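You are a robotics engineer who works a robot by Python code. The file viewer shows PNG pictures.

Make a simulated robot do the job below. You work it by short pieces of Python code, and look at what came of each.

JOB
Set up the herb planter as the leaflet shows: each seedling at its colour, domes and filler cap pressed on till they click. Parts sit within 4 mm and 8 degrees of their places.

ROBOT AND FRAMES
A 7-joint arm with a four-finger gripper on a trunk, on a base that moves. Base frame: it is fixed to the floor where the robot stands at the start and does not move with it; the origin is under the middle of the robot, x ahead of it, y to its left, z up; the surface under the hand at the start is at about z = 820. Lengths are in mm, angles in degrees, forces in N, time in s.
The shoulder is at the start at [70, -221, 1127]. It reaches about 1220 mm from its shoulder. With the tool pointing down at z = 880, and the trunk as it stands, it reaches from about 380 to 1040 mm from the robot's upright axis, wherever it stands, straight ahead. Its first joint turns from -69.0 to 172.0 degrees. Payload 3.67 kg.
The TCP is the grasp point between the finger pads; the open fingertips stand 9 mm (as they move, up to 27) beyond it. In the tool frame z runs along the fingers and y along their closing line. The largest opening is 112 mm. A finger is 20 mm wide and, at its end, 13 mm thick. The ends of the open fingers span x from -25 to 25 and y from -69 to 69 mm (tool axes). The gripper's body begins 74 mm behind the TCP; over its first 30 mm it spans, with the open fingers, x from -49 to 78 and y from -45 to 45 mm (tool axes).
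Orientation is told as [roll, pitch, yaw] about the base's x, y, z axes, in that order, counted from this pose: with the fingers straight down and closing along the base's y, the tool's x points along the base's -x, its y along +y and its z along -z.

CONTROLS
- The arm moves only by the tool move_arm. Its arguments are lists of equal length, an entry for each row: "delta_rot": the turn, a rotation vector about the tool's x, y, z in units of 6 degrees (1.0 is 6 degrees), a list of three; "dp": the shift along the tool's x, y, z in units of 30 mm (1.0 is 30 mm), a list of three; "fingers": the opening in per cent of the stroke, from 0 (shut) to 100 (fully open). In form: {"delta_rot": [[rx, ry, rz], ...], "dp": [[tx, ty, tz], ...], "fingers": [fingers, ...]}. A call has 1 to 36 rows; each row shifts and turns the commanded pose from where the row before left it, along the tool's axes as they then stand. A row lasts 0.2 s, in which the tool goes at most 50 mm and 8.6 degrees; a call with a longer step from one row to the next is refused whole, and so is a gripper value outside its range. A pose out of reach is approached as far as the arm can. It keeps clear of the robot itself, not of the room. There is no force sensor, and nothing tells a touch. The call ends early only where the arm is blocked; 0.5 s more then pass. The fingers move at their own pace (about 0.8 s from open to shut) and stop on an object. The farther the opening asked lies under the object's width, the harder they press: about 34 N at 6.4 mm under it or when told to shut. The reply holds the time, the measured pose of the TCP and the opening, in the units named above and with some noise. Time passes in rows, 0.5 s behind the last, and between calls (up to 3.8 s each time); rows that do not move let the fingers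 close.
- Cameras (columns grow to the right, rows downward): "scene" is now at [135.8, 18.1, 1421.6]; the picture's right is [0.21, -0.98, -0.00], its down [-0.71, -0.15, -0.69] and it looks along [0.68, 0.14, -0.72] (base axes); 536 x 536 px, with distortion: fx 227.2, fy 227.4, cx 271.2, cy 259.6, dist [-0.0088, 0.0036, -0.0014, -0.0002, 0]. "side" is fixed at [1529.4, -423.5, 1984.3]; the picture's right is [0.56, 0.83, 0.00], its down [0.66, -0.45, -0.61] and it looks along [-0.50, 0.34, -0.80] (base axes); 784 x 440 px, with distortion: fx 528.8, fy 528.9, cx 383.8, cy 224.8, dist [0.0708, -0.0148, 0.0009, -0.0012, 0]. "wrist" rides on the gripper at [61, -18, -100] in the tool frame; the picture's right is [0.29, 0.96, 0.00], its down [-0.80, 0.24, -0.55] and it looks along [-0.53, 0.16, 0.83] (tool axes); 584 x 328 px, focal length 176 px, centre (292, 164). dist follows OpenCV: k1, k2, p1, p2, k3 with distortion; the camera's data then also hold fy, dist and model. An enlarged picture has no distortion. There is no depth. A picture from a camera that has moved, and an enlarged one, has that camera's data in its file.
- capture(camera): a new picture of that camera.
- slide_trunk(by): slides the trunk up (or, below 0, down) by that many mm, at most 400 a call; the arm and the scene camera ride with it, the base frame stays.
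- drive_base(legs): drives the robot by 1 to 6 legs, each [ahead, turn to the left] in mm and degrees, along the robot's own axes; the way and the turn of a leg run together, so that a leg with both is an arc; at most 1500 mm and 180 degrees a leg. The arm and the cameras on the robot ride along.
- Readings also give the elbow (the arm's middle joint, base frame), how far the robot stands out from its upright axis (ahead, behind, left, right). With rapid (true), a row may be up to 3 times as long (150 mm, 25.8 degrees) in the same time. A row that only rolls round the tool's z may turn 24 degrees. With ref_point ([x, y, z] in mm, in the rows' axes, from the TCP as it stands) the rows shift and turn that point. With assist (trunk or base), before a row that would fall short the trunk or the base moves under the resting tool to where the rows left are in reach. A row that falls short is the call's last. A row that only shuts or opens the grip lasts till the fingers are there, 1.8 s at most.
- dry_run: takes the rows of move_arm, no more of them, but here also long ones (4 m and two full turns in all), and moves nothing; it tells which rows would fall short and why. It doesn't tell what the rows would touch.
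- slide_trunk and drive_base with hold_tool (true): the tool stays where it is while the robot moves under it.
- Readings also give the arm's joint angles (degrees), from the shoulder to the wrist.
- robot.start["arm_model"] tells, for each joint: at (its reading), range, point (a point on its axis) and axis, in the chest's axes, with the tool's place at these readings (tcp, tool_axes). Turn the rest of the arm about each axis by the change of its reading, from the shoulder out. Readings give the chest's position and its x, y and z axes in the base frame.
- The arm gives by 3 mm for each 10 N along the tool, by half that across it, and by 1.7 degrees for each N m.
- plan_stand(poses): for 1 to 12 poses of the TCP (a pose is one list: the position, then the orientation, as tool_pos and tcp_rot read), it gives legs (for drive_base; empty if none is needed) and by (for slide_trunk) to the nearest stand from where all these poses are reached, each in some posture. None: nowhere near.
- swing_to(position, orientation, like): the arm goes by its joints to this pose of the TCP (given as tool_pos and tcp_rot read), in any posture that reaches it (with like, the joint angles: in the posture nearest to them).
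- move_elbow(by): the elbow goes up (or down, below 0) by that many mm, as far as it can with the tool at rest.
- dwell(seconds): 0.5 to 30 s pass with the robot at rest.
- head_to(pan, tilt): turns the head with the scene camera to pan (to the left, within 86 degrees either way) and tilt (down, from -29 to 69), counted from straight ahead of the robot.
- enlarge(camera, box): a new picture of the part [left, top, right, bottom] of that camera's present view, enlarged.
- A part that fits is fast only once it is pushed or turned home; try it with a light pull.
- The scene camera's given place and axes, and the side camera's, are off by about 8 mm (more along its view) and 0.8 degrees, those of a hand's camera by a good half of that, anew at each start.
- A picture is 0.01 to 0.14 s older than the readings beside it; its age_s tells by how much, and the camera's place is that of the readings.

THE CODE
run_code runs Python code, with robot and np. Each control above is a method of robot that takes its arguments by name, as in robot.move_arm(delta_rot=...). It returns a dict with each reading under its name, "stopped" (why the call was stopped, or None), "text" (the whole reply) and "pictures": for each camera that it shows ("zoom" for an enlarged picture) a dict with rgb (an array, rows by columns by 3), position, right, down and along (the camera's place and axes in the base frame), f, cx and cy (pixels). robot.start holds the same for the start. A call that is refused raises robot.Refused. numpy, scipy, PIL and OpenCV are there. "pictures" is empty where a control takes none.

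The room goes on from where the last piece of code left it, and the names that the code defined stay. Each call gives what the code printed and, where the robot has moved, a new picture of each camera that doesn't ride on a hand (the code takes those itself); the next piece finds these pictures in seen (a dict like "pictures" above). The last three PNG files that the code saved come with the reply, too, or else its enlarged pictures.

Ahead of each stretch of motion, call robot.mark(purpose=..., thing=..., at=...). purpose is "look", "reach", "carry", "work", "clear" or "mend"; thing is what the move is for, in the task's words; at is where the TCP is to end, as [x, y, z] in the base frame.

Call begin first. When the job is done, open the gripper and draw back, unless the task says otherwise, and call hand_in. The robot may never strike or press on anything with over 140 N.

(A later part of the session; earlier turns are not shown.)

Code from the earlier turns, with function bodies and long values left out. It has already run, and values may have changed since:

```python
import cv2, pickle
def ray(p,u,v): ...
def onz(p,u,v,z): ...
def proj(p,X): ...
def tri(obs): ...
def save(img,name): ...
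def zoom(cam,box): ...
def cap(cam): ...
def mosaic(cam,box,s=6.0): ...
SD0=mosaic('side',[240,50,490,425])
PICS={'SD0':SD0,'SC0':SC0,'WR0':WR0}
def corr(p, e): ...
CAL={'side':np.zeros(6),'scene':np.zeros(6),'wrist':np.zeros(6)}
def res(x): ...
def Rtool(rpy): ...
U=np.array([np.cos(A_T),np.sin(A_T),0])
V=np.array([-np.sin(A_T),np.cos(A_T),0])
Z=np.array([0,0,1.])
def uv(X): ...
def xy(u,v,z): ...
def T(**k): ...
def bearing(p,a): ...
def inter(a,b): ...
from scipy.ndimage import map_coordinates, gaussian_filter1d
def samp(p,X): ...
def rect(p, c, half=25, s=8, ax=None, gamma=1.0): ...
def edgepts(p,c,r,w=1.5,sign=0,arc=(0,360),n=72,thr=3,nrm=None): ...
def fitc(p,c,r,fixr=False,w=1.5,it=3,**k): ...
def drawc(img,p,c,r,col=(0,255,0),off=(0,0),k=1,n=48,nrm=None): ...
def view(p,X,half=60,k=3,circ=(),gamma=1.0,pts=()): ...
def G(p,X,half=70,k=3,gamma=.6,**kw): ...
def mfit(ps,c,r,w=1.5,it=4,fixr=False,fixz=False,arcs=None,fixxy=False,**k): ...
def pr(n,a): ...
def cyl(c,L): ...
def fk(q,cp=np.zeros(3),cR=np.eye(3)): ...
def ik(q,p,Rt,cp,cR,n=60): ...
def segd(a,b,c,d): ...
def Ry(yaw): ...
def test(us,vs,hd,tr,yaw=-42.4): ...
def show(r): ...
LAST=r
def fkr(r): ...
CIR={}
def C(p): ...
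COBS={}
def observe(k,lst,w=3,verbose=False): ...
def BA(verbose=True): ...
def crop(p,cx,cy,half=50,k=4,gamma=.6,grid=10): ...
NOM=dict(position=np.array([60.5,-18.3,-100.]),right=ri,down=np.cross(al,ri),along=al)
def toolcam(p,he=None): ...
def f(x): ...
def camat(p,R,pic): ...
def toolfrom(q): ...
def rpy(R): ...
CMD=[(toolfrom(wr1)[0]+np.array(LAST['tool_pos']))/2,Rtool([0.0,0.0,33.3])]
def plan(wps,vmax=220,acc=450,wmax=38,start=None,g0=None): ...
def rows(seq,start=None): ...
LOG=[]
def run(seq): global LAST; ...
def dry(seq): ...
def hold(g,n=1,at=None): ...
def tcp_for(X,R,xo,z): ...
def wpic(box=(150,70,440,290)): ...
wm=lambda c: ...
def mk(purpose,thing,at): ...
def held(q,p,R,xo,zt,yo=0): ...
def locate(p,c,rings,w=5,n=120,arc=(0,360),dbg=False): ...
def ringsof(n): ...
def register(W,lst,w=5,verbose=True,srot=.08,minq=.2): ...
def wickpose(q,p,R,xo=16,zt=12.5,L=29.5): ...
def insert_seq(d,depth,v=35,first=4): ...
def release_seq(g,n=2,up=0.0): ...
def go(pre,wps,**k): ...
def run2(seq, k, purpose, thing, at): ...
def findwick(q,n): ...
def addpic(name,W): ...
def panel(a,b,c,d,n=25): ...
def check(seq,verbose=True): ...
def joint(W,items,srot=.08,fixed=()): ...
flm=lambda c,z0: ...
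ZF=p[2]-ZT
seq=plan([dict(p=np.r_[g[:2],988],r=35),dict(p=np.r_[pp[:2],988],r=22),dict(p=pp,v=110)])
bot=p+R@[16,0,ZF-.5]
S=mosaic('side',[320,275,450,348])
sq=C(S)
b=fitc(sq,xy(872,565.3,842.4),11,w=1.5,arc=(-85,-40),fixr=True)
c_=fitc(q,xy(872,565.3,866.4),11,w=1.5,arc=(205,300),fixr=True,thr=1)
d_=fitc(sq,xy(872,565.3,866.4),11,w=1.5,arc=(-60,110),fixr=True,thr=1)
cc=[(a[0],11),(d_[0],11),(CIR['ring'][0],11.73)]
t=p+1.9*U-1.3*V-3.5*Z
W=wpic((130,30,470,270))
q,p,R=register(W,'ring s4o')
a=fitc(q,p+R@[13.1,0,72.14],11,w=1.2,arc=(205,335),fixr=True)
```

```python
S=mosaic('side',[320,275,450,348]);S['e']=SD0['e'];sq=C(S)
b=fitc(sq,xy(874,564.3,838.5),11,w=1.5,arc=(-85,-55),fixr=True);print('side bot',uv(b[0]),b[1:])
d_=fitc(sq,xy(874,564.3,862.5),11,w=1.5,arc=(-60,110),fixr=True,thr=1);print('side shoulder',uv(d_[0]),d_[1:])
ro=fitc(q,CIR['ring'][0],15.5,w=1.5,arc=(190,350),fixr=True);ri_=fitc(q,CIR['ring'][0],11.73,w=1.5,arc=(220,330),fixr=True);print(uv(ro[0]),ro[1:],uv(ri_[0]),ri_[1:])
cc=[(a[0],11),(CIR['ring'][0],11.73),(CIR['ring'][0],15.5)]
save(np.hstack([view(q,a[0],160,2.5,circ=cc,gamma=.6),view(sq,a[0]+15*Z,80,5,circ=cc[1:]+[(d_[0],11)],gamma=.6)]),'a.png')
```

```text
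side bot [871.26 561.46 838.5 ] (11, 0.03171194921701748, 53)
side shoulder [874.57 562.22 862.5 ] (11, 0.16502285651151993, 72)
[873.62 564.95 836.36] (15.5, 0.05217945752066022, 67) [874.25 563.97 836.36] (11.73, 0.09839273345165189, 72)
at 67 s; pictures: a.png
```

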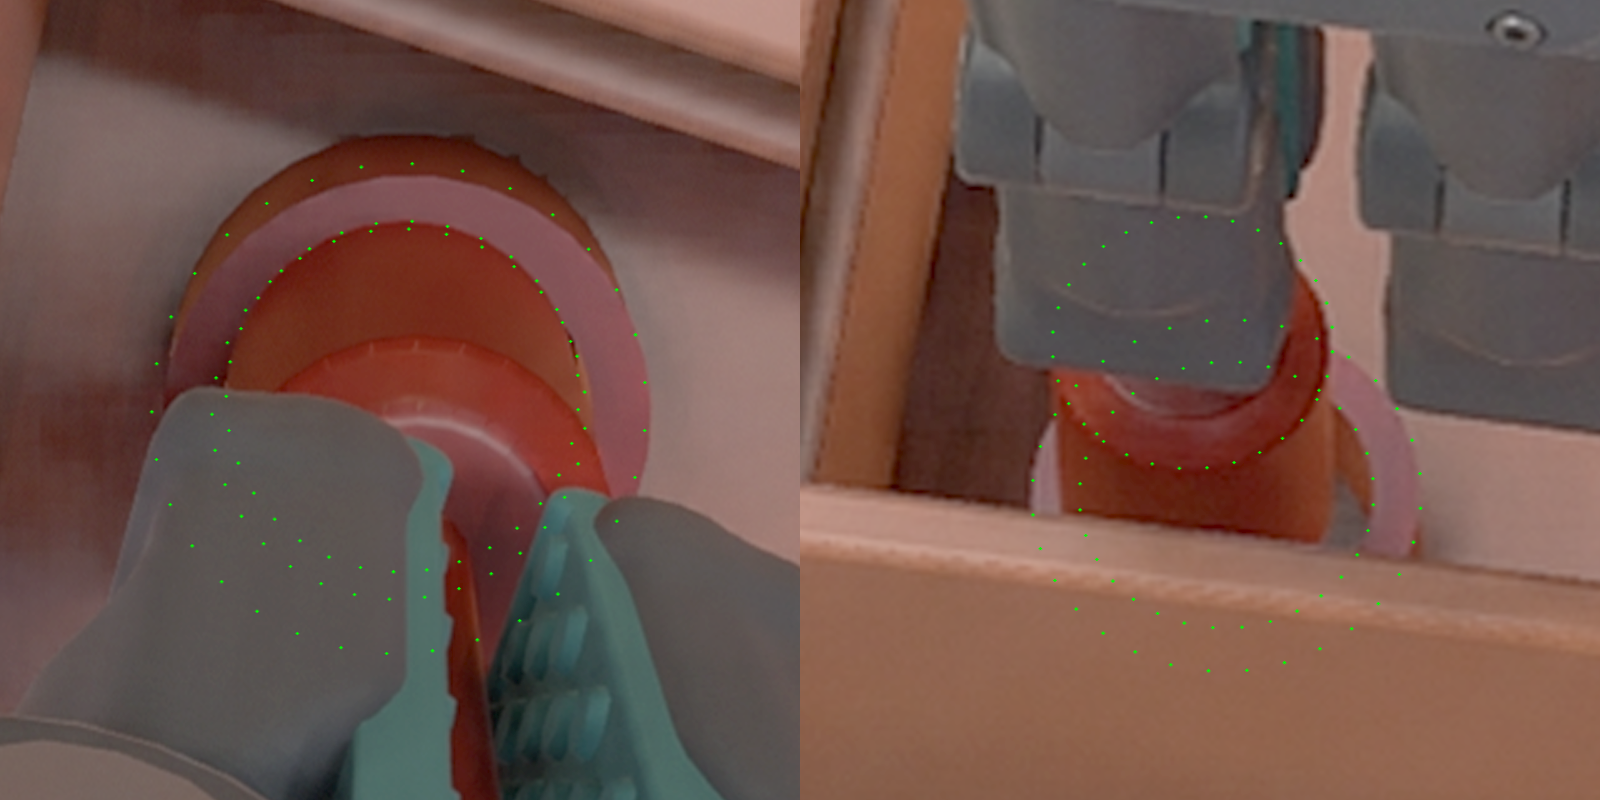

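```python
for c_,R_,r in LOG:
    pf,Rf,_,_=fkr(r)
    print(r['t'],'cmd',uv(c_).round(1),'rd',uv(np.array(r['tool_pos'])-c_).round(1),'fk-rd',uv(pf-r['tool_pos']).round(1),r['robot x, y, heading'],r['chest position'],np.round(np.degrees(r['chest axes'][2][:2]),2))
r=LOG[-2][2];cp=np.array(r['chest position']);cR=np.array(r['chest axes']).T
p_,R_,_,_=fk(r['joint angles'],cp,cR);print(ik(r['joint angles'],p_+1.9*U-1.3*V-3.5*Z,R_,cp,cR)[0]-r['joint angles'],np.array(LAST['joint angles'])-r['joint angles'])
save(np.zeros((8,8,3)),'a.png')
```

```text
14.2 cmd [311.7 600.3 895. ] rd [-1.   0.2 -2. ] fk-rd [-0.2  0.9  1.2] [273.4, -248.0, 33.4] [274.0, -246.2, 1315.4] [0.01 0.01]
15.8 cmd [311.5 600.5 861.5] rd [-2.3 -1.4  0.2] fk-rd [0.  0.6 0.6] [273.4, -248.0, 33.4] [274.2, -246.2, 1315.4] [0.01 0.01]
19.3 cmd [626.  606.1 884. ] rd [-1.5  1.3  1.2] fk-rd [ 0.1 -1.   0.2] [273.4, -248.0, 33.4] [274.6, -247.1, 1316.8] [ 0.02 -0.02]
20.2 cmd [626.2 606.4 865.1] rd [-2.6 -1.   2.4] fk-rd [1.  0.4 0.3] [273.4, -248.0, 33.4] [274.5, -246.9, 1317.0] [ 0.02 -0.01]
24.5 cmd [371.  616.4 888. ] rd [-3.8 -0.9  0.5] fk-rd [ 1.1  1.  -1.7] [273.4, -248.0, 33.4] [274.9, -245.8, 1314.5] [0.01 0.  ]
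26.4 cmd [371.1 616.2 861.5] rd [-2.5 -1.4  1. ] fk-rd [-0.8  2.6  0.3] [273.4, -248.0, 33.4] [275.0, -245.8, 1314.5] [0.01 0.  ]
30.5 cmd [694.  602.4 882. ] rd [-2.8  0.5  3.2] fk-rd [ 0.   1.1 -0.8] [273.4, -248.1, 33.4] [275.1, -246.1, 1314.5] [ 0.02 -0.01]
31.4 cmd [694.3 603.2 866.2] rd [-2.3  0.7  1.9] fk-rd [ 0.5 -0.2  1.3] [273.4, -248.1, 33.4] [274.3, -248.1, 1315.5] [-0.01 -0.03]
32.8 cmd [694.3 603.2 915. ] rd [-1.7  1.  -1.3] fk-rd [ 0.1 -2.   2. ] [273.4, -248.0, 33.4] [273.9, -248.1, 1315.9] [ 0.02 -0.01]
36.0 cmd [495.7 348.  888. ] rd [ 0.   1.  -0.7] fk-rd [-0.8  1.   0.4] [273.4, -248.1, 33.4] [274.7, -246.5, 1316.7] [ 0.02 -0.01]
37.8 cmd [495.6 347.9 861. ] rd [-0.7 -2.3 -1. ] fk-rd [-0.6  1.5 -0.3] [273.4, -248.0, 33.4] [274.7, -246.5, 1316.7] [ 0.02 -0.01]
41.8 cmd [761.9 598.6 881. ] rd [-2.1 -2.6  0.6] fk-rd [-1.4 -0.9 -0.2] [273.4, -248.0, 33.4] [274.5, -247.4, 1314.4] [ 0.02 -0.01]
42.9 cmd [761.5 598.5 864.5] rd [-2.4  1.8  0.7] fk-rd [ 1.9 -0.6 -0.3] [273.4, -248.1, 33.4] [274.3, -247.6, 1314.5] [ 0.01 -0.02]
44.5 cmd [761.5 598.5 915. ] rd [-0.   1.8 -0.2] fk-rd [ 0.  -0.5 -1.1] [273.4, -248.0, 33.4] [274.6, -247.4, 1314.4] [ 0.02 -0.01]
47.4 cmd [1030.8  687.8  888. ] rd [-1.9  4.3 -1.3] fk-rd [ 0.4 -1.1 -0.9] [273.4, -248.0, 33.4] [275.3, -247.6, 1315.1] [ 0.04 -0.03]
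49.5 cmd [1031.4  688.1  861.5] rd [-3.1  1.7  0.7] fk-rd [ 0.1 -0.4  0.3] [273.4, -248.0, 33.4] [275.2, -247.4, 1315.1] [ 0.03 -0.02]
52.6 cmd [798.9 596.6 882. ] rd [-1.9  0.9  2. ] fk-rd [-0.   1.1  0.3] [273.4, -248.1, 33.4] [275.1, -247.5, 1315.5] [ 0.03 -0.02]
53.7 cmd [798.6 596.7 865.5] rd [-2.8 -1.   2.9] fk-rd [ 0.9  1.4 -0.4] [273.4, -248.0, 33.4] [275.2, -247.3, 1316.2] [ 0.01 -0.02]
55.2 cmd [798.6 596.7 925. ] rd [-3.5 -1.5  0.3] fk-rd [1.3 0.9 0.7] [273.4, -248.0, 33.4] [275.5, -247.0, 1316.0] [ 0.02 -0.01]
59.4 cmd [410.7 606.9 928. ] rd [1.1 3.7 2.5] fk-rd [-0.1 -1.1 -1.1] [273.4, -248.0, 33.4] [275.3, -246.9, 1316.5] [0.02 0.  ]
62.1 cmd [410.9 607.  894. ] rd [-1.9 -2.4 -0.9] fk-rd [-0.1  1.1 -0.5] [273.4, -248.0, 33.4] [275.1, -246.9, 1316.5] [ 0.01 -0.01]
66.3 cmd [875.1 580.3 916. ] rd [-4.  -1.6 -1. ] fk-rd [0.9 1.6 1. ] [273.4, -248.1, 33.4] [275.4, -247.1, 1316.6] [ 0.02 -0.01]
67.1 cmd [875.  577.4 911.1] rd [-1.4 -0.5  0.2] fk-rd [ 1.4  0.4 -0.5] [273.4, -248.0, 33.4] [275.7, -247.3, 1316.5] [ 0.03 -0.02]
[-0.23  0.12 -0.13 -0.08 -0.2  -0.24 -0.09] [-0.3  0.3 -0.2  0.  -0.3 -0.3 -0.1]
at 67 s; pictures: a.png
```

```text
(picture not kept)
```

```python
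LAST=robot.dwell(seconds=0.5);show(LAST)
def side(box):
    S=mosaic('side',box);S['e']=SD0['e'];return C(S)
sq=side([320,275,450,348])
d_=fitc(sq,xy(874.5,562.5,862.5),11,w=1.5,arc=(-60,110),fixr=True,thr=1);print('side shoulder',uv(d_[0]),d_[1:])
W=wpic((130,30,470,270));CIR['ringo']=[CIR['ring'][0],15.5,'ro',{}];q,p,R=register(W,'ringo s4o')
a=fitc(q,p+R@[13.1,0,72.14],11,w=1.2,arc=(205,335),fixr=True);print('wrist bot',uv(a[0]),a[1:],R.T@(a[0]-p),'need',uv(CIR['ring'][0]-a[0]))
cc=[(a[0],11),(CIR['ring'][0],11.73),(CIR['ring'][0],15.5)]
save(np.hstack([view(q,a[0],160,2,circ=cc,gamma=.6),view(sq,a[0]+15*Z,80,4,circ=cc[1:]+[(d_[0],11)],gamma=.6)]),'a.png')
```

```text
{'t': 67.6, 'tool_pos': [1041.7, -105.1, 911.4], 'tcp_rot': [0.1, -0.1, 47.5], 'width': 6.2, 'joint angles': [108.4, 46.0, 42.2, 103.1, 96.4, 54.0, -144.6], 'stopped': None}
uv [873.69 576.94 911.4 ] elbow [1050.33  227.29 1409.6 ] base [273.4, -248.0, 33.4] chest [275.7, -247.3, 1316.5]
side shoulder [874.88 562.56 862.5 ] (11, 0.1838208354929307, 72)
e-e0 [-0.96 -1.94 -0.5   0.02 -0.01 -0.01] res [('ringo', 0.47, [-0.1, 0.04]), ('s4o', 0.51, [0.06, 0.03])]
tool [876.06 575.58 909.96] [ 0.14 -0.12 47.47] minus cmd [ 1.02 -1.87 -1.1 ]
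wrist bot [875.06 562.6  837.79] (11, 0.05359283758037581, 72) [13.18  0.07 72.14] need [-0.85  1.74 -1.44]
at 68 s; pictures: scene, side, a.png
```

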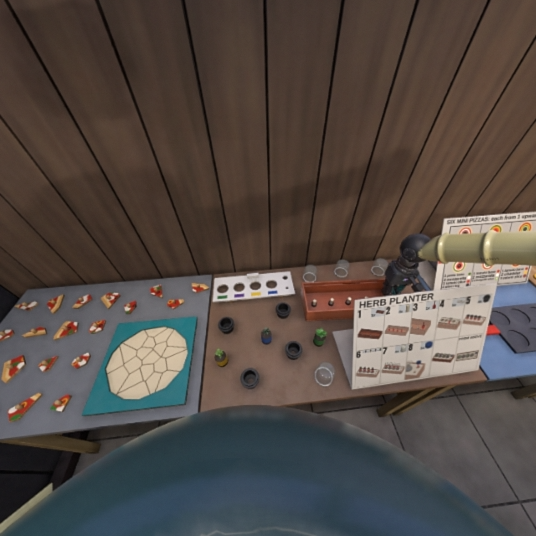

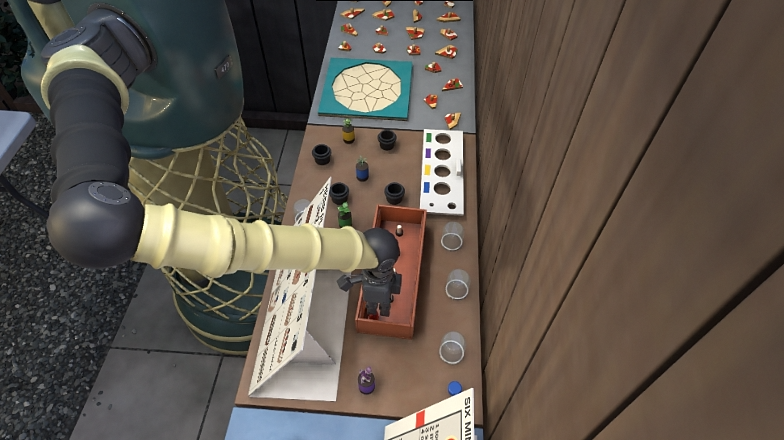

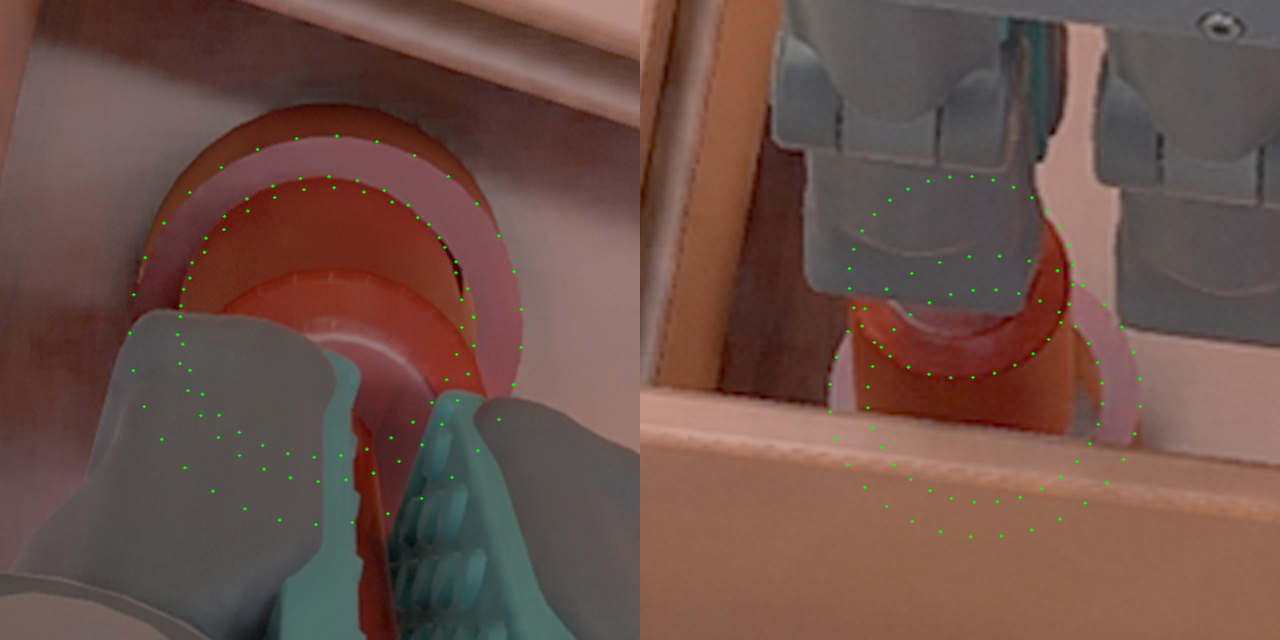

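```python
CMD[0]=p.copy()
t=p-.8*U+1.2*V
seq=[(t,CMD[1],1),(t-1.5*Z,CMD[1],1),(t-4*Z,CMD[1],1),(t-4*Z,CMD[1],1)]
run(seq)
def floatlook():
    global W,q,p,R,a,sq,d_
    W=wpic((130,30,470,270));q,p,R=register(W,'ringo s4o')
    a=fitc(q,p+R@[13.1,0,72.14-24],11,w=1.2,arc=(205,300),fixr=True,thr=1);print('wrist shoulder',uv(a[0]),a[1:],R.T@(a[0]-p),'need',uv(CIR['ring'][0]-a[0]+24*Z))
    sq=side([320,275,450,348]);d_=fitc(sq,a[0],11,w=1.5,arc=(-60,110),fixr=True,thr=1);print('side shoulder',uv(d_[0]),d_[1:])
    cc=[(a[0],11),(CIR['ring'][0],11.73),(CIR['ring'][0],15.5)]
    save(np.hstack([view(q,a[0]-20*Z,160,2,circ=cc,gamma=.6),view(sq,a[0]-9*Z,80,4,circ=cc[1:]+[(d_[0],11)],gamma=.6)]),'a.png')
floatlook()
```

```text
4 rows; t 68.5 cmd [875.26 576.78 905.96] meas-cmd [-1.9  -0.23  0.14] rot [0.4, -0.1, 47.5] [ 0.    0.   47.64] w 6.2 q [108.1, 45.9, 42.2, 102.9, 96.4, 53.7, -144.7] stop None
  elbow [1052.93  228.38 1407.1 ] forearm-leaflet 112 chest z 1316.5
e-e0 [-1.45 -0.1  -0.55  0.   -0.01 -0.  ] res [('ringo', 0.52, [-0.12, 0.02]), ('s4o', 0.53, [0.12, -0.03])]
tool [875.83 576.85 906.86] [ 0.41 -0.14 47.46] minus cmd [0.57 0.07 0.9 ]
wrist shoulder [874.34 564.35 858.69] (11, 0.15431352265082854, 70) [12.68  0.42 48.14] need [-0.12 -0.01  1.66]
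side shoulder [873.84 563.67 858.69] (11, 0.17231439573569762, 70)
at 69 s; pictures: scene, side, a.png
```

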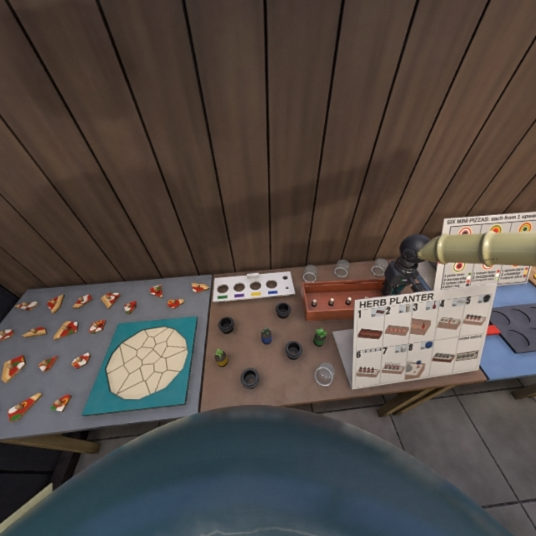

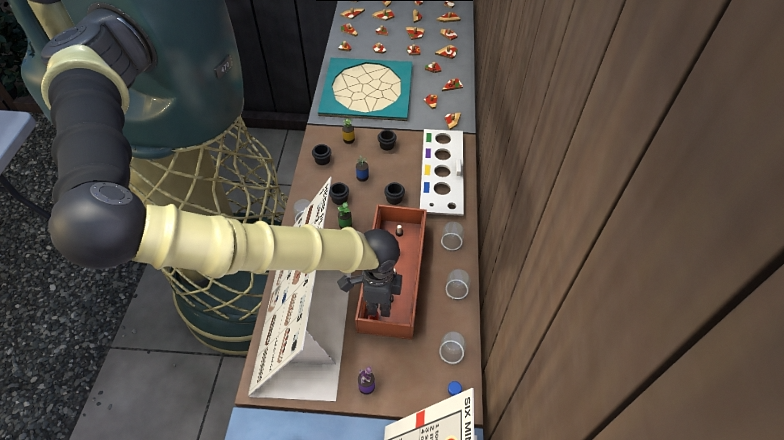

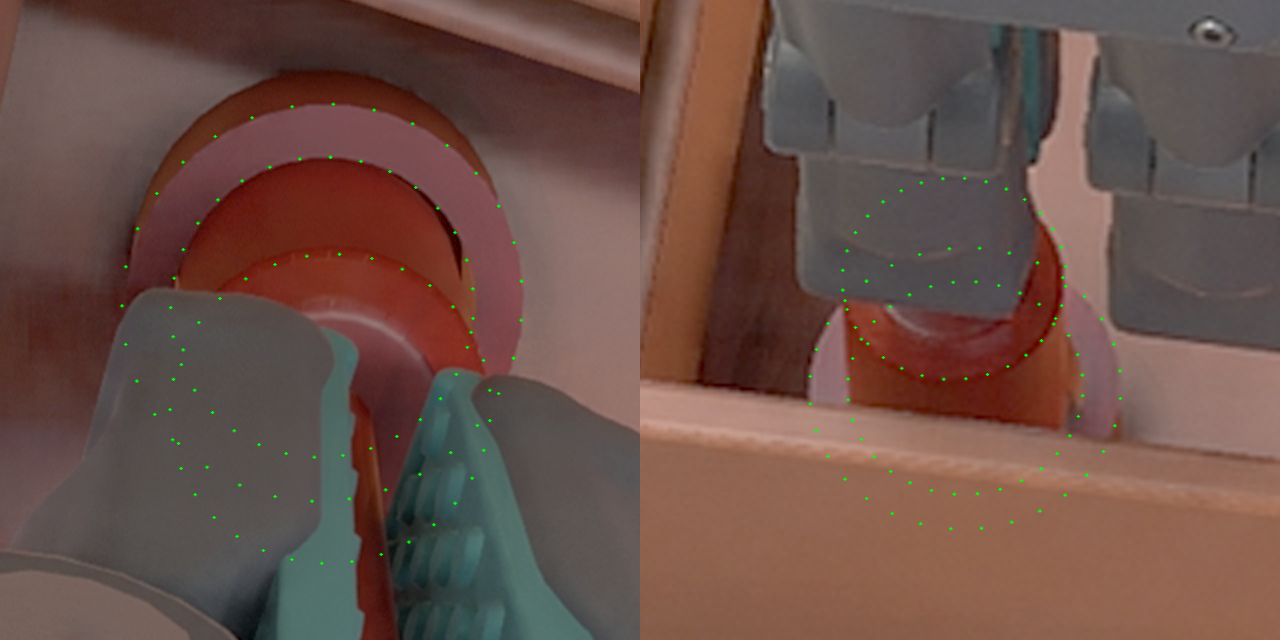

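```python
t=CMD[0]+.3*V;t[2]=895.7
run(plan([dict(p=t,v=25)]))
floatlook()
```

```text
3 rows; t 69.6 cmd [875.26 577.08 895.7 ] meas-cmd [-1.01  2.64  1.9 ] rot [0.3, 0.3, 47.5] [ 0.    0.   47.64] w 6.2 q [107.1, 45.3, 42.2, 102.0, 96.5, 53.3, -144.9] stop None
  elbow [1049.03  231.26 1402.6 ] forearm-leaflet 107 chest z 1316.6
e-e0 [-0.44  2.91 -5.94 -0.04  0.    0.02] res [('ringo', 0.38, [-0.47, 0.15]), ('s4o', 0.48, [0.62, -0.38])]
tool [875.27 579.04 903.9 ] [ 0.3   0.22 47.5 ] minus cmd [0.01 1.96 8.2 ]
wrist shoulder [873.7  566.29 855.81] (11, 0.15709405930510734, 63) [12.64  0.58 48.14] need [ 0.52 -1.95  4.55]
side shoulder [873.07 565.63 855.81] (11, 0.14801024900662796, 50)
at 70 s; pictures: scene, side, a.png
```

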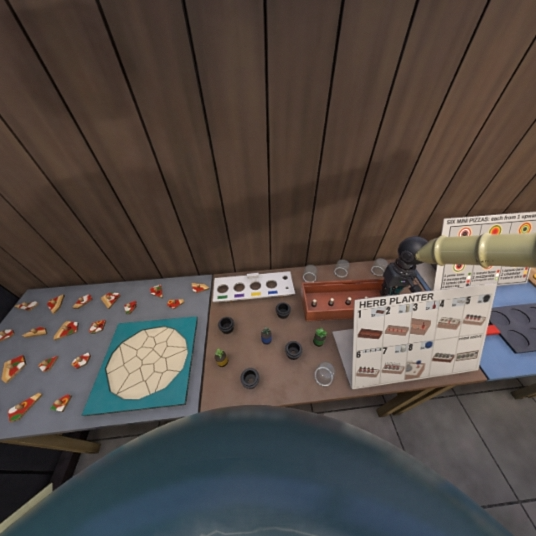

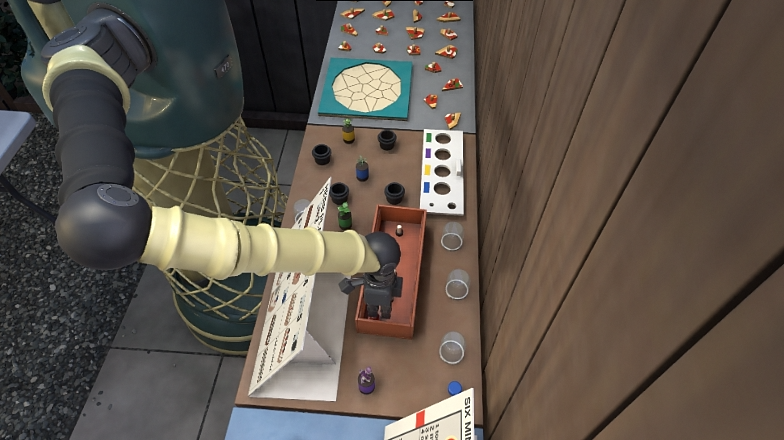

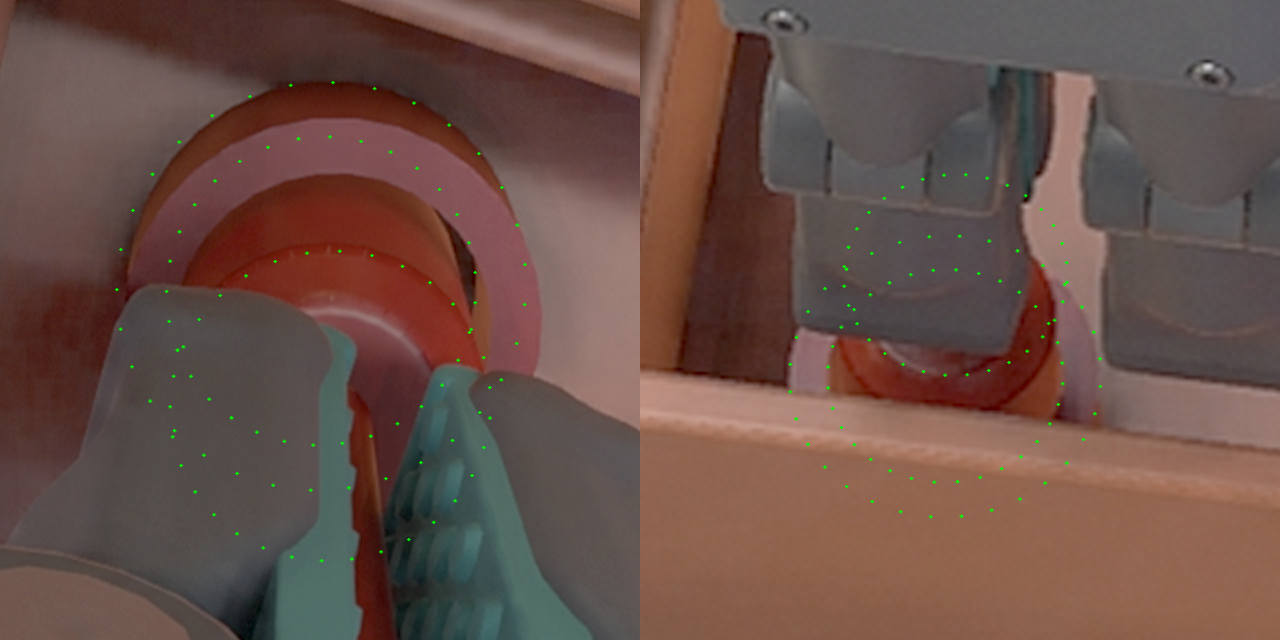

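```python
c=CMD[0].copy()
mk('clear','float',np.r_[c[:2],945])
run(go(release_seq(15,1,1.),[dict(p=np.r_[c[:2],945],v=120)]))
W=wpic((100,20,480,290));q,p,R=register(W,'ring s4o s3o d3 d2',w=3)
save(cv2.resize(W['rgb'],None,fx=.55,fy=.55,interpolation=cv2.INTER_AREA),'a.png')
```

```text
5 rows; t 71.1 cmd [875.26 577.08 945.  ] meas-cmd [0.58 2.13 1.8 ] rot [0.3, 0.2, 47.5] [ 0.    0.   47.64] w 14.7 q [111.3, 46.8, 42.9, 104.0, 98.5, 56.7, -145.7] stop None
  elbow [1055.78  215.86 1427.1 ] forearm-leaflet 141 chest z 1316.5
skip d3 0.05
skip d2 0.11
e-e0 [-0.59 -1.7  -0.63  0.03 -0.   -0.02] res [('ring', 0.69, [-0.06, -0.01]), ('s4o', 0.42, [0.05, 0.05]), ('s3o', 0.76, [0.03, 0.05])]
tool [877.29 578.1  945.63] [ 0.28  0.16 47.44] minus cmd [2.03 1.02 0.63]
at 71 s; pictures: scene, side, a.png
```

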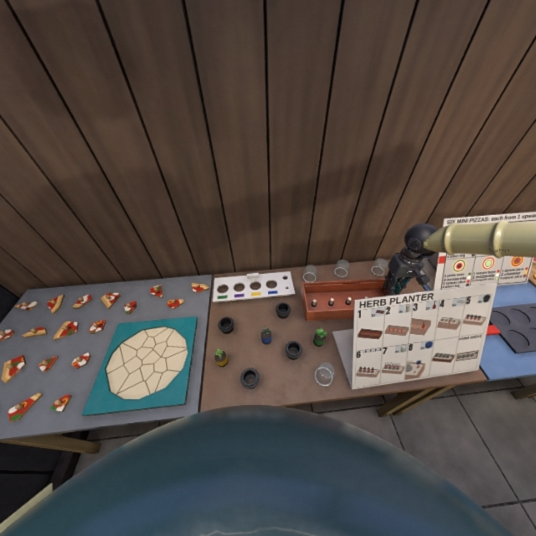

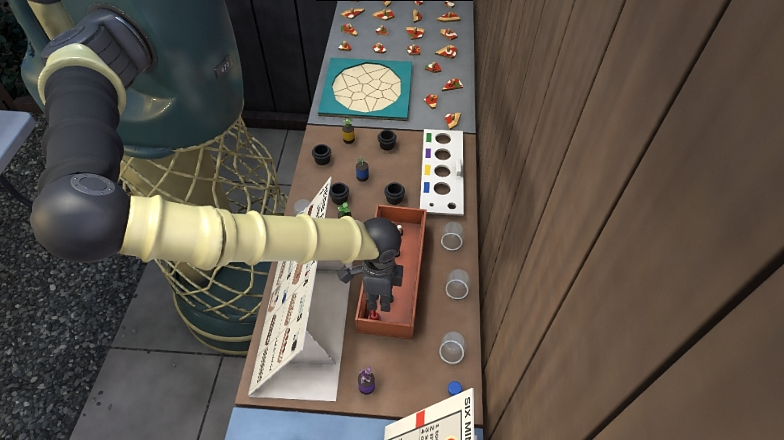

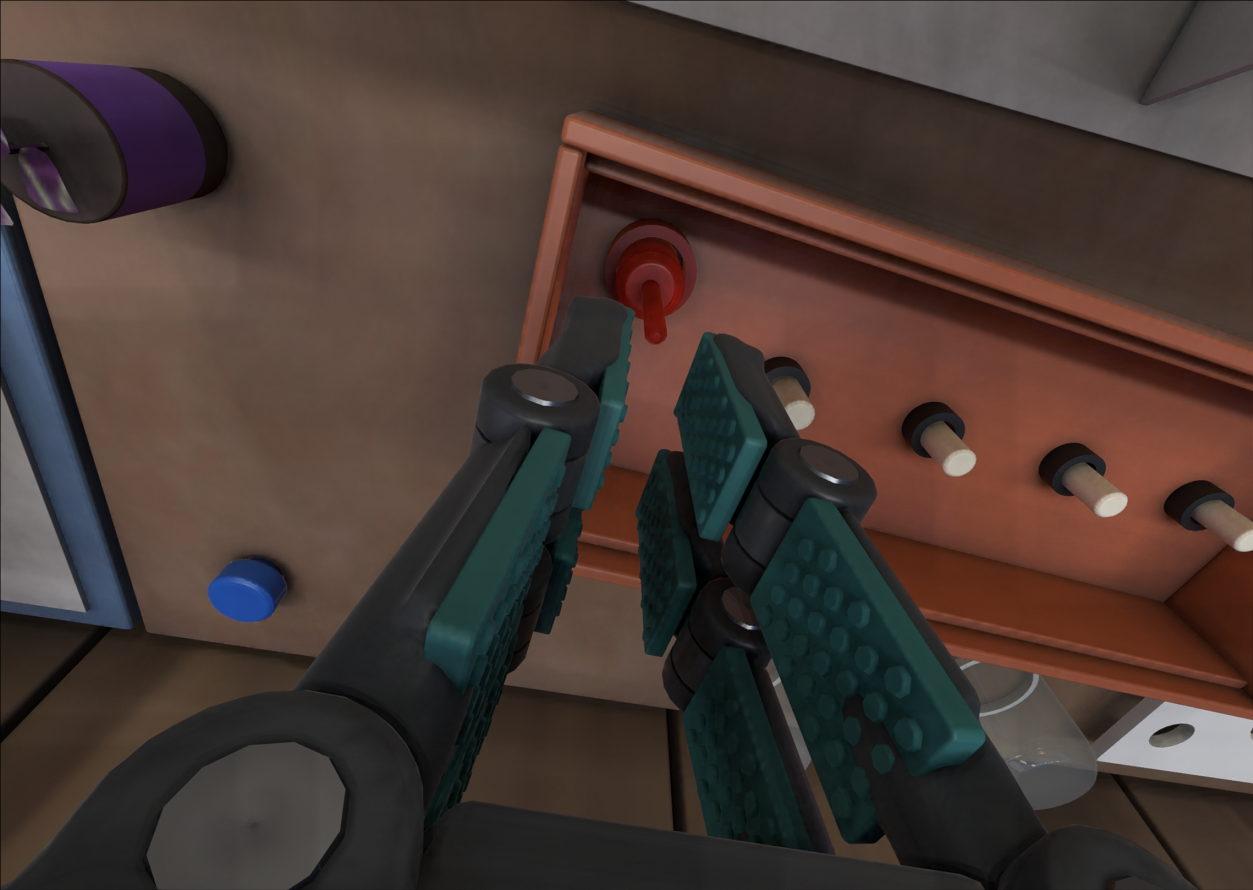

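```python
W11=W;W['seen']={k[:2] if k.startswith('s') else k:v for k,v in W['seen'].items() if k!='ring'}
observe('WR4','',w=1);PICS['WR11']=W
for n,px in W['seen'].items(): COBS.setdefault(n,{})['WR11']=px
a=locate(C(W11),CIR['purple'][0],[(18.15,0)],w=3);print(uv(a[0]),a[1],uv(CIR['purple'][0]))
COBS['purple']['WR11']=proj(C(W11),a[0])[0]
BA()
HE=corr(NOM,CAL['wrist']);HE['position']=np.array([59.95,-18.75,-91.55])
ZT=CIR['potA'][0][2]-42;print('ZT',ZT)
sd,sc,wr,sc1,wr1=[C(PICS[k]) for k in('SD0','SC0','WR0','SC1','WR1')]
for n in CIR:
    if n in COBS: print(n,uv(CIR[n][0]))
for i in range(1,5): CIR['s%do'%i][0]=CIR['s%d'%i][0]
TU=(CIR['s4'][0]-CIR['s1'][0]);TU/=np.linalg.norm(TU);TV=np.cross(Z,TU);TO=np.r_[CIR['s1'][0][:2],0]
DU=(CIR['h4'][0]-CIR['h1'][0]);DU/=np.linalg.norm(DU);DV=np.cross(Z,DU);DO=np.r_[CIR['h1'][0][:2],0]
YT=np.degrees(np.arctan2(TU[1],TU[0]));YD=np.degrees(np.arctan2(DU[1],DU[0]));print(YT,YD)
def tk(a,b,z): return TO+a*TU+b*TV+z*Z
def dk(a,b,z): return DO+a*DU+b*DV+z*Z
def intk(X): return np.array([(X-TO)@TU,(X-TO)@TV,X[2]])
def indk(X): return np.array([(X-DO)@DU,(X-DO)@DV,X[2]])
CIR['ring'][0]=CIR['ringo'][0]=tk(266,-28,CIR['s1'][0][2]+2)
def lineprof(p,F,along,lo,hi,z,rng,axis):
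    t=np.arange(rng[0],rng[1],.05);s=np.linspace(lo,hi,40)
    X=np.array([[F(a,b,z) if axis==0 else F(b,a,z) for a in t] for b in s[::2]])
    im=samp(p,X).mean(0);g=np.linalg.norm(gaussian_filter1d(im,4,axis=0,order=1),axis=1)*20
    k=[i for i in range(5,len(t)-5) if g[i]==g[max(0,i-8):i+9].max() and g[i]>8]
    return [(round(float(t[i]),2),int(g[i])) for i in k]
zd=CIR['h1'][0][2]
for nm,p in (('sd',sd),('sc1',sc1),('wr1',wr1),('WR4',C(PICS['WR4'])),('WR2',C(PICS['WR2']))):
    print(nm,'left',lineprof(p,dk,0,-40,40,zd,(-45,-28),0),'right',lineprof(p,dk,0,-40,40,zd,(284,302),0),'near',lineprof(p,dk,0,-30,10,zd,(-68,-53),1),'far',lineprof(p,dk,0,-30,60,zd,(53,68),1))
ims=[rect(p,dk(128,50,zd+20),(40,25),8,ax=(DU,DV)) for p in (sd,sc1,wr1,C(PICS['WR10']))]
save(np.vstack([np.hstack(ims[:2]),np.hstack(ims[2:])]),'a.png')
```

```text
[1033.29  561.78  867.95] 0.625 [1033.97  562.03  867.95]
cost 28.475112508375524 377 {'side': array([ 5.83,  4.3 ,  1.89, -0.2 , -0.2 ,  0.27]), 'scene': array([ 4.8 , -1.81, 17.6 ,  0.31, -0.13,  0.83]), 'wrist': array([-0.55, -4.13,  7.38,  0.42,  0.21, -0.1 ])}
SD0 [ 0.  0.  0. -0. -0.  0.]
SC0 [ 0.02 -0.28 -0.05  0.01 -0.    0.04]
WR0 [ 0.21 -0.8  -0.76  0.11  0.1  -0.  ]
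SC1 [ 0.08  0.24  0.18 -0.   -0.   -0.01]
WR1 [ 0.12  0.11  0.09  0.01 -0.01  0.04]
WR2 [ 0.04 -1.32  0.18 -0.14  0.    0.08]
WR4 [-0.21  0.17 -0.1   0.08 -0.05 -0.01]
WR5 [ 0.21  0.11  1.08  0.   -0.02 -0.04]
WR6 [ 0.36  0.92  0.41 -0.01  0.02  0.04]
WR7 [-0.58  0.85 -0.33 -0.12 -0.   -0.02]
WR8 [-0.26 -0.16  0.04  0.   -0.01 -0.01]
WR9 [ 0.24 -0.09 -0.17  0.05 -0.05  0.02]
WR10 [ 0.03  0.65  0.36 -0.03  0.03 -0.01]
WR11 [ 0.4  -0.18 -0.67  0.06  0.01 -0.11]
{'deck': 840.01, 'dome': 823.92, 'pot': 861.22, 'seed': 867.59, 'sock': 834.08}
ZT 819.2171818680869
potA [347.85 357.27 861.22]
potB [320.1  536.3  861.22]
potC [495.6  429.61 861.22]
potD [482.49 585.25 861.22]
yellow [257.64 426.6  867.59]
blue [409.92 485.97 867.59]
green [590.12 458.55 867.59]
purple [1033.08  563.98  867.59]
h1 [248.01 718.05 840.01]
h2 [315.82 718.37 840.01]
h3 [384.   718.59 840.01]
h4 [451.91 718.83 840.01]
hs [514.01 691.09 840.01]
hf [513.81 747.02 840.01]
d1 [623.54 749.12 823.92]
d2 [769.48 763.   823.92]
d3 [936.53 750.88 823.92]
d4 [578.99 345.24 823.92]
s1 [609.18 607.83 834.08]
s2 [677.19 604.27 834.08]
s3 [745.02 600.66 834.08]
s4 [812.93 597.13 834.08]
-42.205102333468176 -38.9825684201839
sd left [(-38.65, 15), (-37.0, 154), (-35.45, 25)] right [(291.8, 36), (292.85, 203), (298.05, 22), (299.1, 127), (300.3, 12)] near [(-60.05, 260), (-58.95, 28)] far [(58.9, 58), (60.0, 341), (67.15, 36)]
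sc1 left [(-43.8, 58), (-38.6, 10), (-37.05, 174), (-35.65, 12)] right [(291.4, 11), (293.05, 158), (294.6, 16)] near [(-67.1, 15), (-65.25, 106), (-61.45, 9), (-59.95, 106)] far [(57.8, 11), (60.0, 115)]
wr1 left [(-44.6, 11), (-37.1, 169), (-35.75, 10)] right [(292.9, 151)] near [(-62.75, 73), (-60.05, 137), (-58.65, 8)] far [(60.1, 129)]
WR4 left [(-36.95, 272)] right [(293.1, 99)] near [(-65.5, 219), (-60.0, 235)] far [(60.0, 106), (65.65, 25)]
WR2 left [(-42.3, 39), (-41.05, 14), (-40.05, 10), (-39.0, 10), (-38.1, 9), (-36.75, 226), (-34.95, 25), (-31.4, 25)] right [(293.3, 52), (298.65, 9)] near [(-66.15, 10), (-64.45, 48), (-63.4, 205), (-59.75, 204)] far [(53.9, 30), (59.8, 201), (64.6, 11)]
at 71 s; pictures: a.png
```

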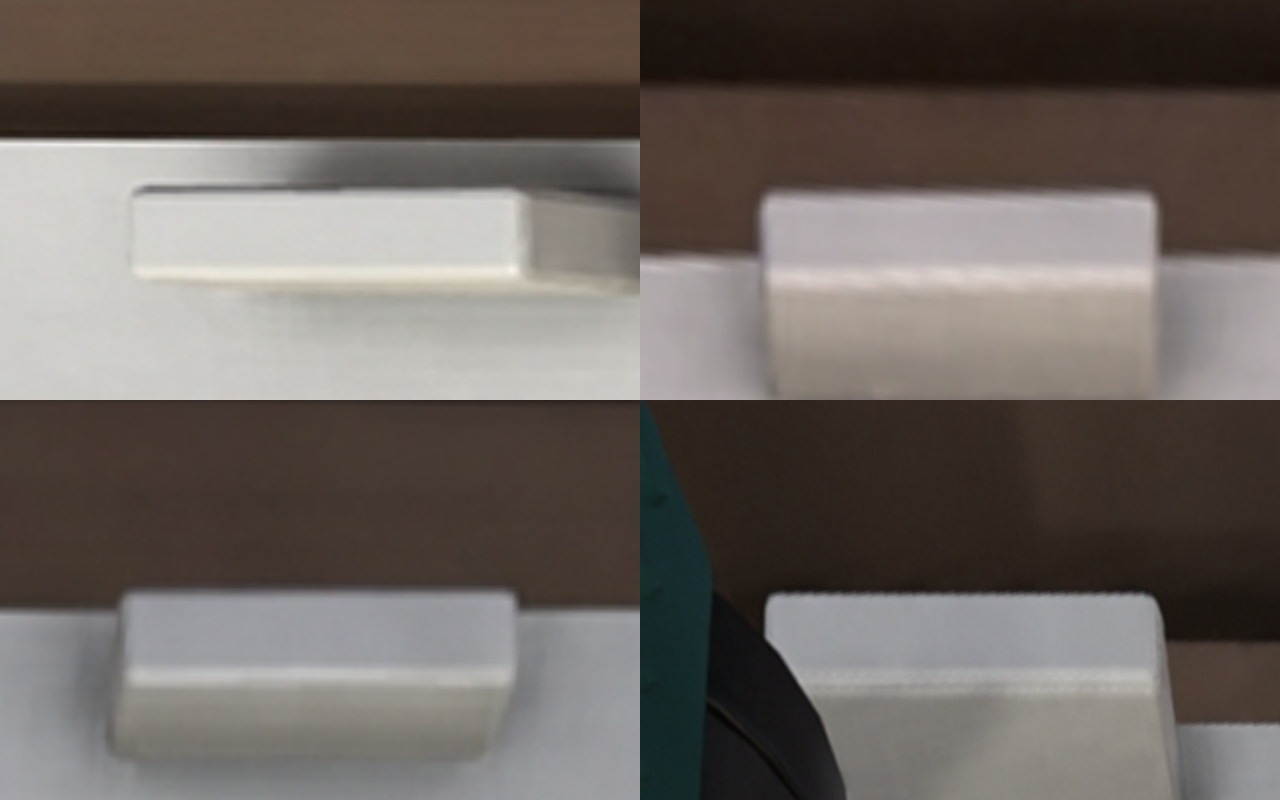

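```python
zr=ZT+66
PP={'sd':sd,'sc1':sc1,'W11':C(W11),'WR9':C(PICS['WR9']),'WR5':C(PICS['WR5'])}
for nm,p_ in PP.items():
    print(nm,'left',lineprof(p_,tk,0,-30,30,zr,(-50,-30),0),'right',lineprof(p_,tk,0,-50,-30,zr,(286,305),0))
    print('   near',lineprof(p_,tk,0,130,190,zr,(-72,-50),1),'far',lineprof(p_,tk,0,130,190,zr,(48,72),1))
ims=[rect(p_,tk(a,b,zr),(20,20),10,ax=(TU,TV),gamma=.7) for p_,a,b in ((sd,-38,61),(sd,-38,-61),(sd,294,61),(sd,294,-61),(sc1,-38,61),(sc1,-38,-61),(sc1,294,61),(C(W11),294,-61))]
for im in ims: cv2.drawMarker(im,(200,200),(0,255,0),cv2.MARKER_CROSS,14,1)
save(np.vstack([np.hstack(ims[:4]),np.hstack(ims[4:])]),'a.png')
```

```text
sd left [(-48.5, 14), (-43.75, 76), (-40.15, 47), (-38.95, 79)] right [(294.25, 171), (298.1, 38), (298.95, 77), (299.95, 75)]
   near [(-66.9, 140), (-61.35, 96), (-59.5, 64), (-58.7, 30), (-56.4, 65), (-54.95, 46), (-50.45, 16)] far [(56.45, 36), (57.35, 12), (59.15, 10), (60.3, 79), (61.15, 113), (62.5, 8), (66.45, 97), (67.75, 93)]
sc1 left [(-44.3, 18), (-42.95, 53), (-38.3, 66)] right [(286.95, 39), (288.95, 10), (290.45, 8), (292.65, 15), (299.0, 24), (301.85, 24)]
   near [(-71.55, 9), (-70.2, 11), (-66.55, 20), (-62.3, 20), (-60.0, 45), (-57.6, 8), (-55.5, 32), (-50.5, 39)] far [(48.9, 18), (52.0, 35), (54.05, 10), (61.3, 42), (63.3, 10), (66.65, 20)]
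W11 left [] right [(292.1, 33), (294.45, 62), (295.2, 86), (298.95, 38), (299.85, 91)]
   near [(-68.9, 30), (-66.95, 45), (-62.1, 50), (-61.15, 139), (-59.0, 64), (-57.4, 124), (-50.55, 30)] far []
WR9 left [] right [(287.2, 16)]
   near [(-66.55, 172), (-65.7, 81), (-62.05, 101), (-61.25, 89), (-57.95, 44), (-56.7, 25), (-54.7, 101), (-53.7, 83), (-53.15, 78)] far [(50.1, 69), (54.0, 59), (54.95, 28), (60.95, 31), (61.8, 85), (62.8, 30), (66.45, 38), (66.9, 39)]
WR5 left [] right []
   near [(-67.5, 23), (-66.8, 62), (-62.5, 18), (-61.5, 63), (-57.25, 14), (-55.15, 10), (-53.45, 14), (-51.95, 18)] far [(49.05, 11), (49.9, 23), (56.15, 10), (60.85, 12), (62.05, 9), (63.2, 10), (64.5, 8), (65.6, 10), (66.95, 12), (69.4, 11), (70.35, 10)]
at 71 s; pictures: a.png
```

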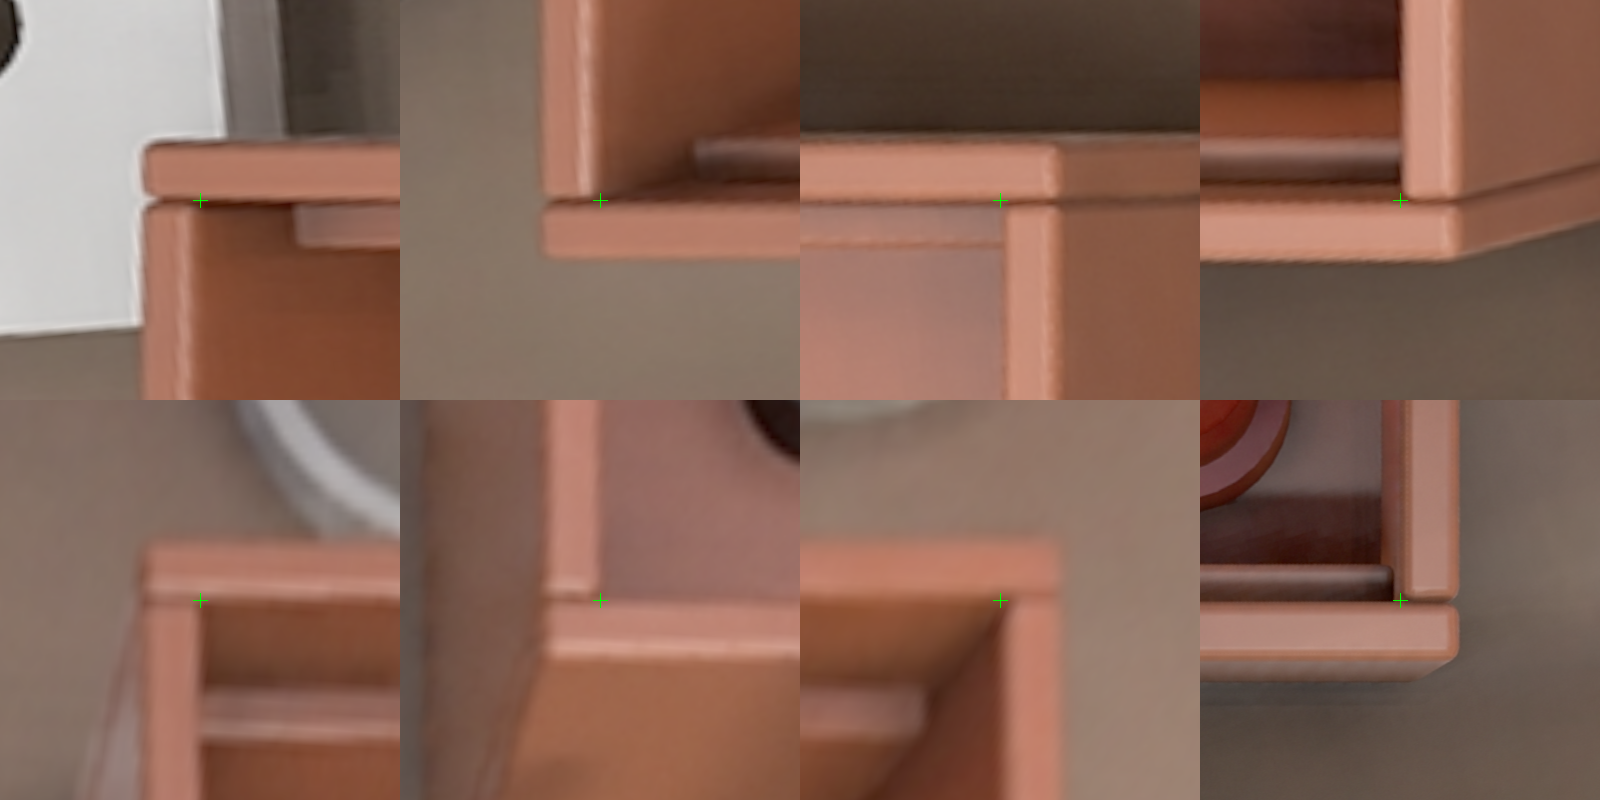

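```python
print(inter(bearing(C(W11),(676/.55,790/.55)),bearing(sc1,(892,30))),inter(bearing(C(W11),(1135/.55,800/.55)),bearing(sc1,(676,60))))
p,R=toolfrom(C(W11));print(uv(p),uv(CMD[0]))
CMD[0]=CMD[0]+.6*(p-CMD[0])
RD=Ry(YD)
pg=dk(128,45,899)
seq=plan([dict(p=xy(850,600,955),r=20),dict(p=xy(440,715,950),R=RD,r=60,g=26),dict(p=pg+28*Z,r=25),dict(p=pg,v=120)])
m=check(seq);dry(seq);assert min(m)>12
mk('reach','deck',dk(128,45,874.5))
run(seq)
W=wpic((100,20,480,290));q,p,R=register(W,'h2 h3 h4 hs hf potD')
save(cv2.resize(W['rgb'],None,fx=.5,fy=.5,interpolation=cv2.INTER_AREA),'a.png');print(indk(p))
```

```text
[790.89 829.91] [595.84 732.83]
[876.37 579.65 945.73] [875.26 577.08 945.  ]
clear: forearm 91 hand 37 wall 15 q [100.  -6.  51.  75. 113.  55. -37.] err 0.0
18 every row is in reach
18 rows; t 75.3 cmd [375.83 763.54 899.  ] meas-cmd [-2.63 -0.94  1.7 ] rot [0.1, 0.2, -38.9] [  0.     0.   -38.98] w 25.9 q [99.9, -5.7, 51.5, 75.8, 112.9, 55.3, -36.9] stop None
  elbow [ 676.84  493.95 1381.8 ] forearm-leaflet 260 chest z 1316.3
skip hs 0.18
e-e0 [-0.11 -0.62 -0.61  0.02 -0.02  0.03] res [('h2', 0.63, [0.1, -0.03]), ('h3', 0.61, [-0.13, -0.0]), ('h4', 0.27, [-0.04, 0.06]), ('hf', 0.81, [0.1, 0.25]), ('potD', 0.31, [0.26, 0.08])]
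tool [372.93 761.87 900.34] [  0.11   0.21 -38.95] minus cmd [-2.91 -1.67  1.34]
[125.09  43.34 900.34]
at 75 s; pictures: scene, side, a.png
```

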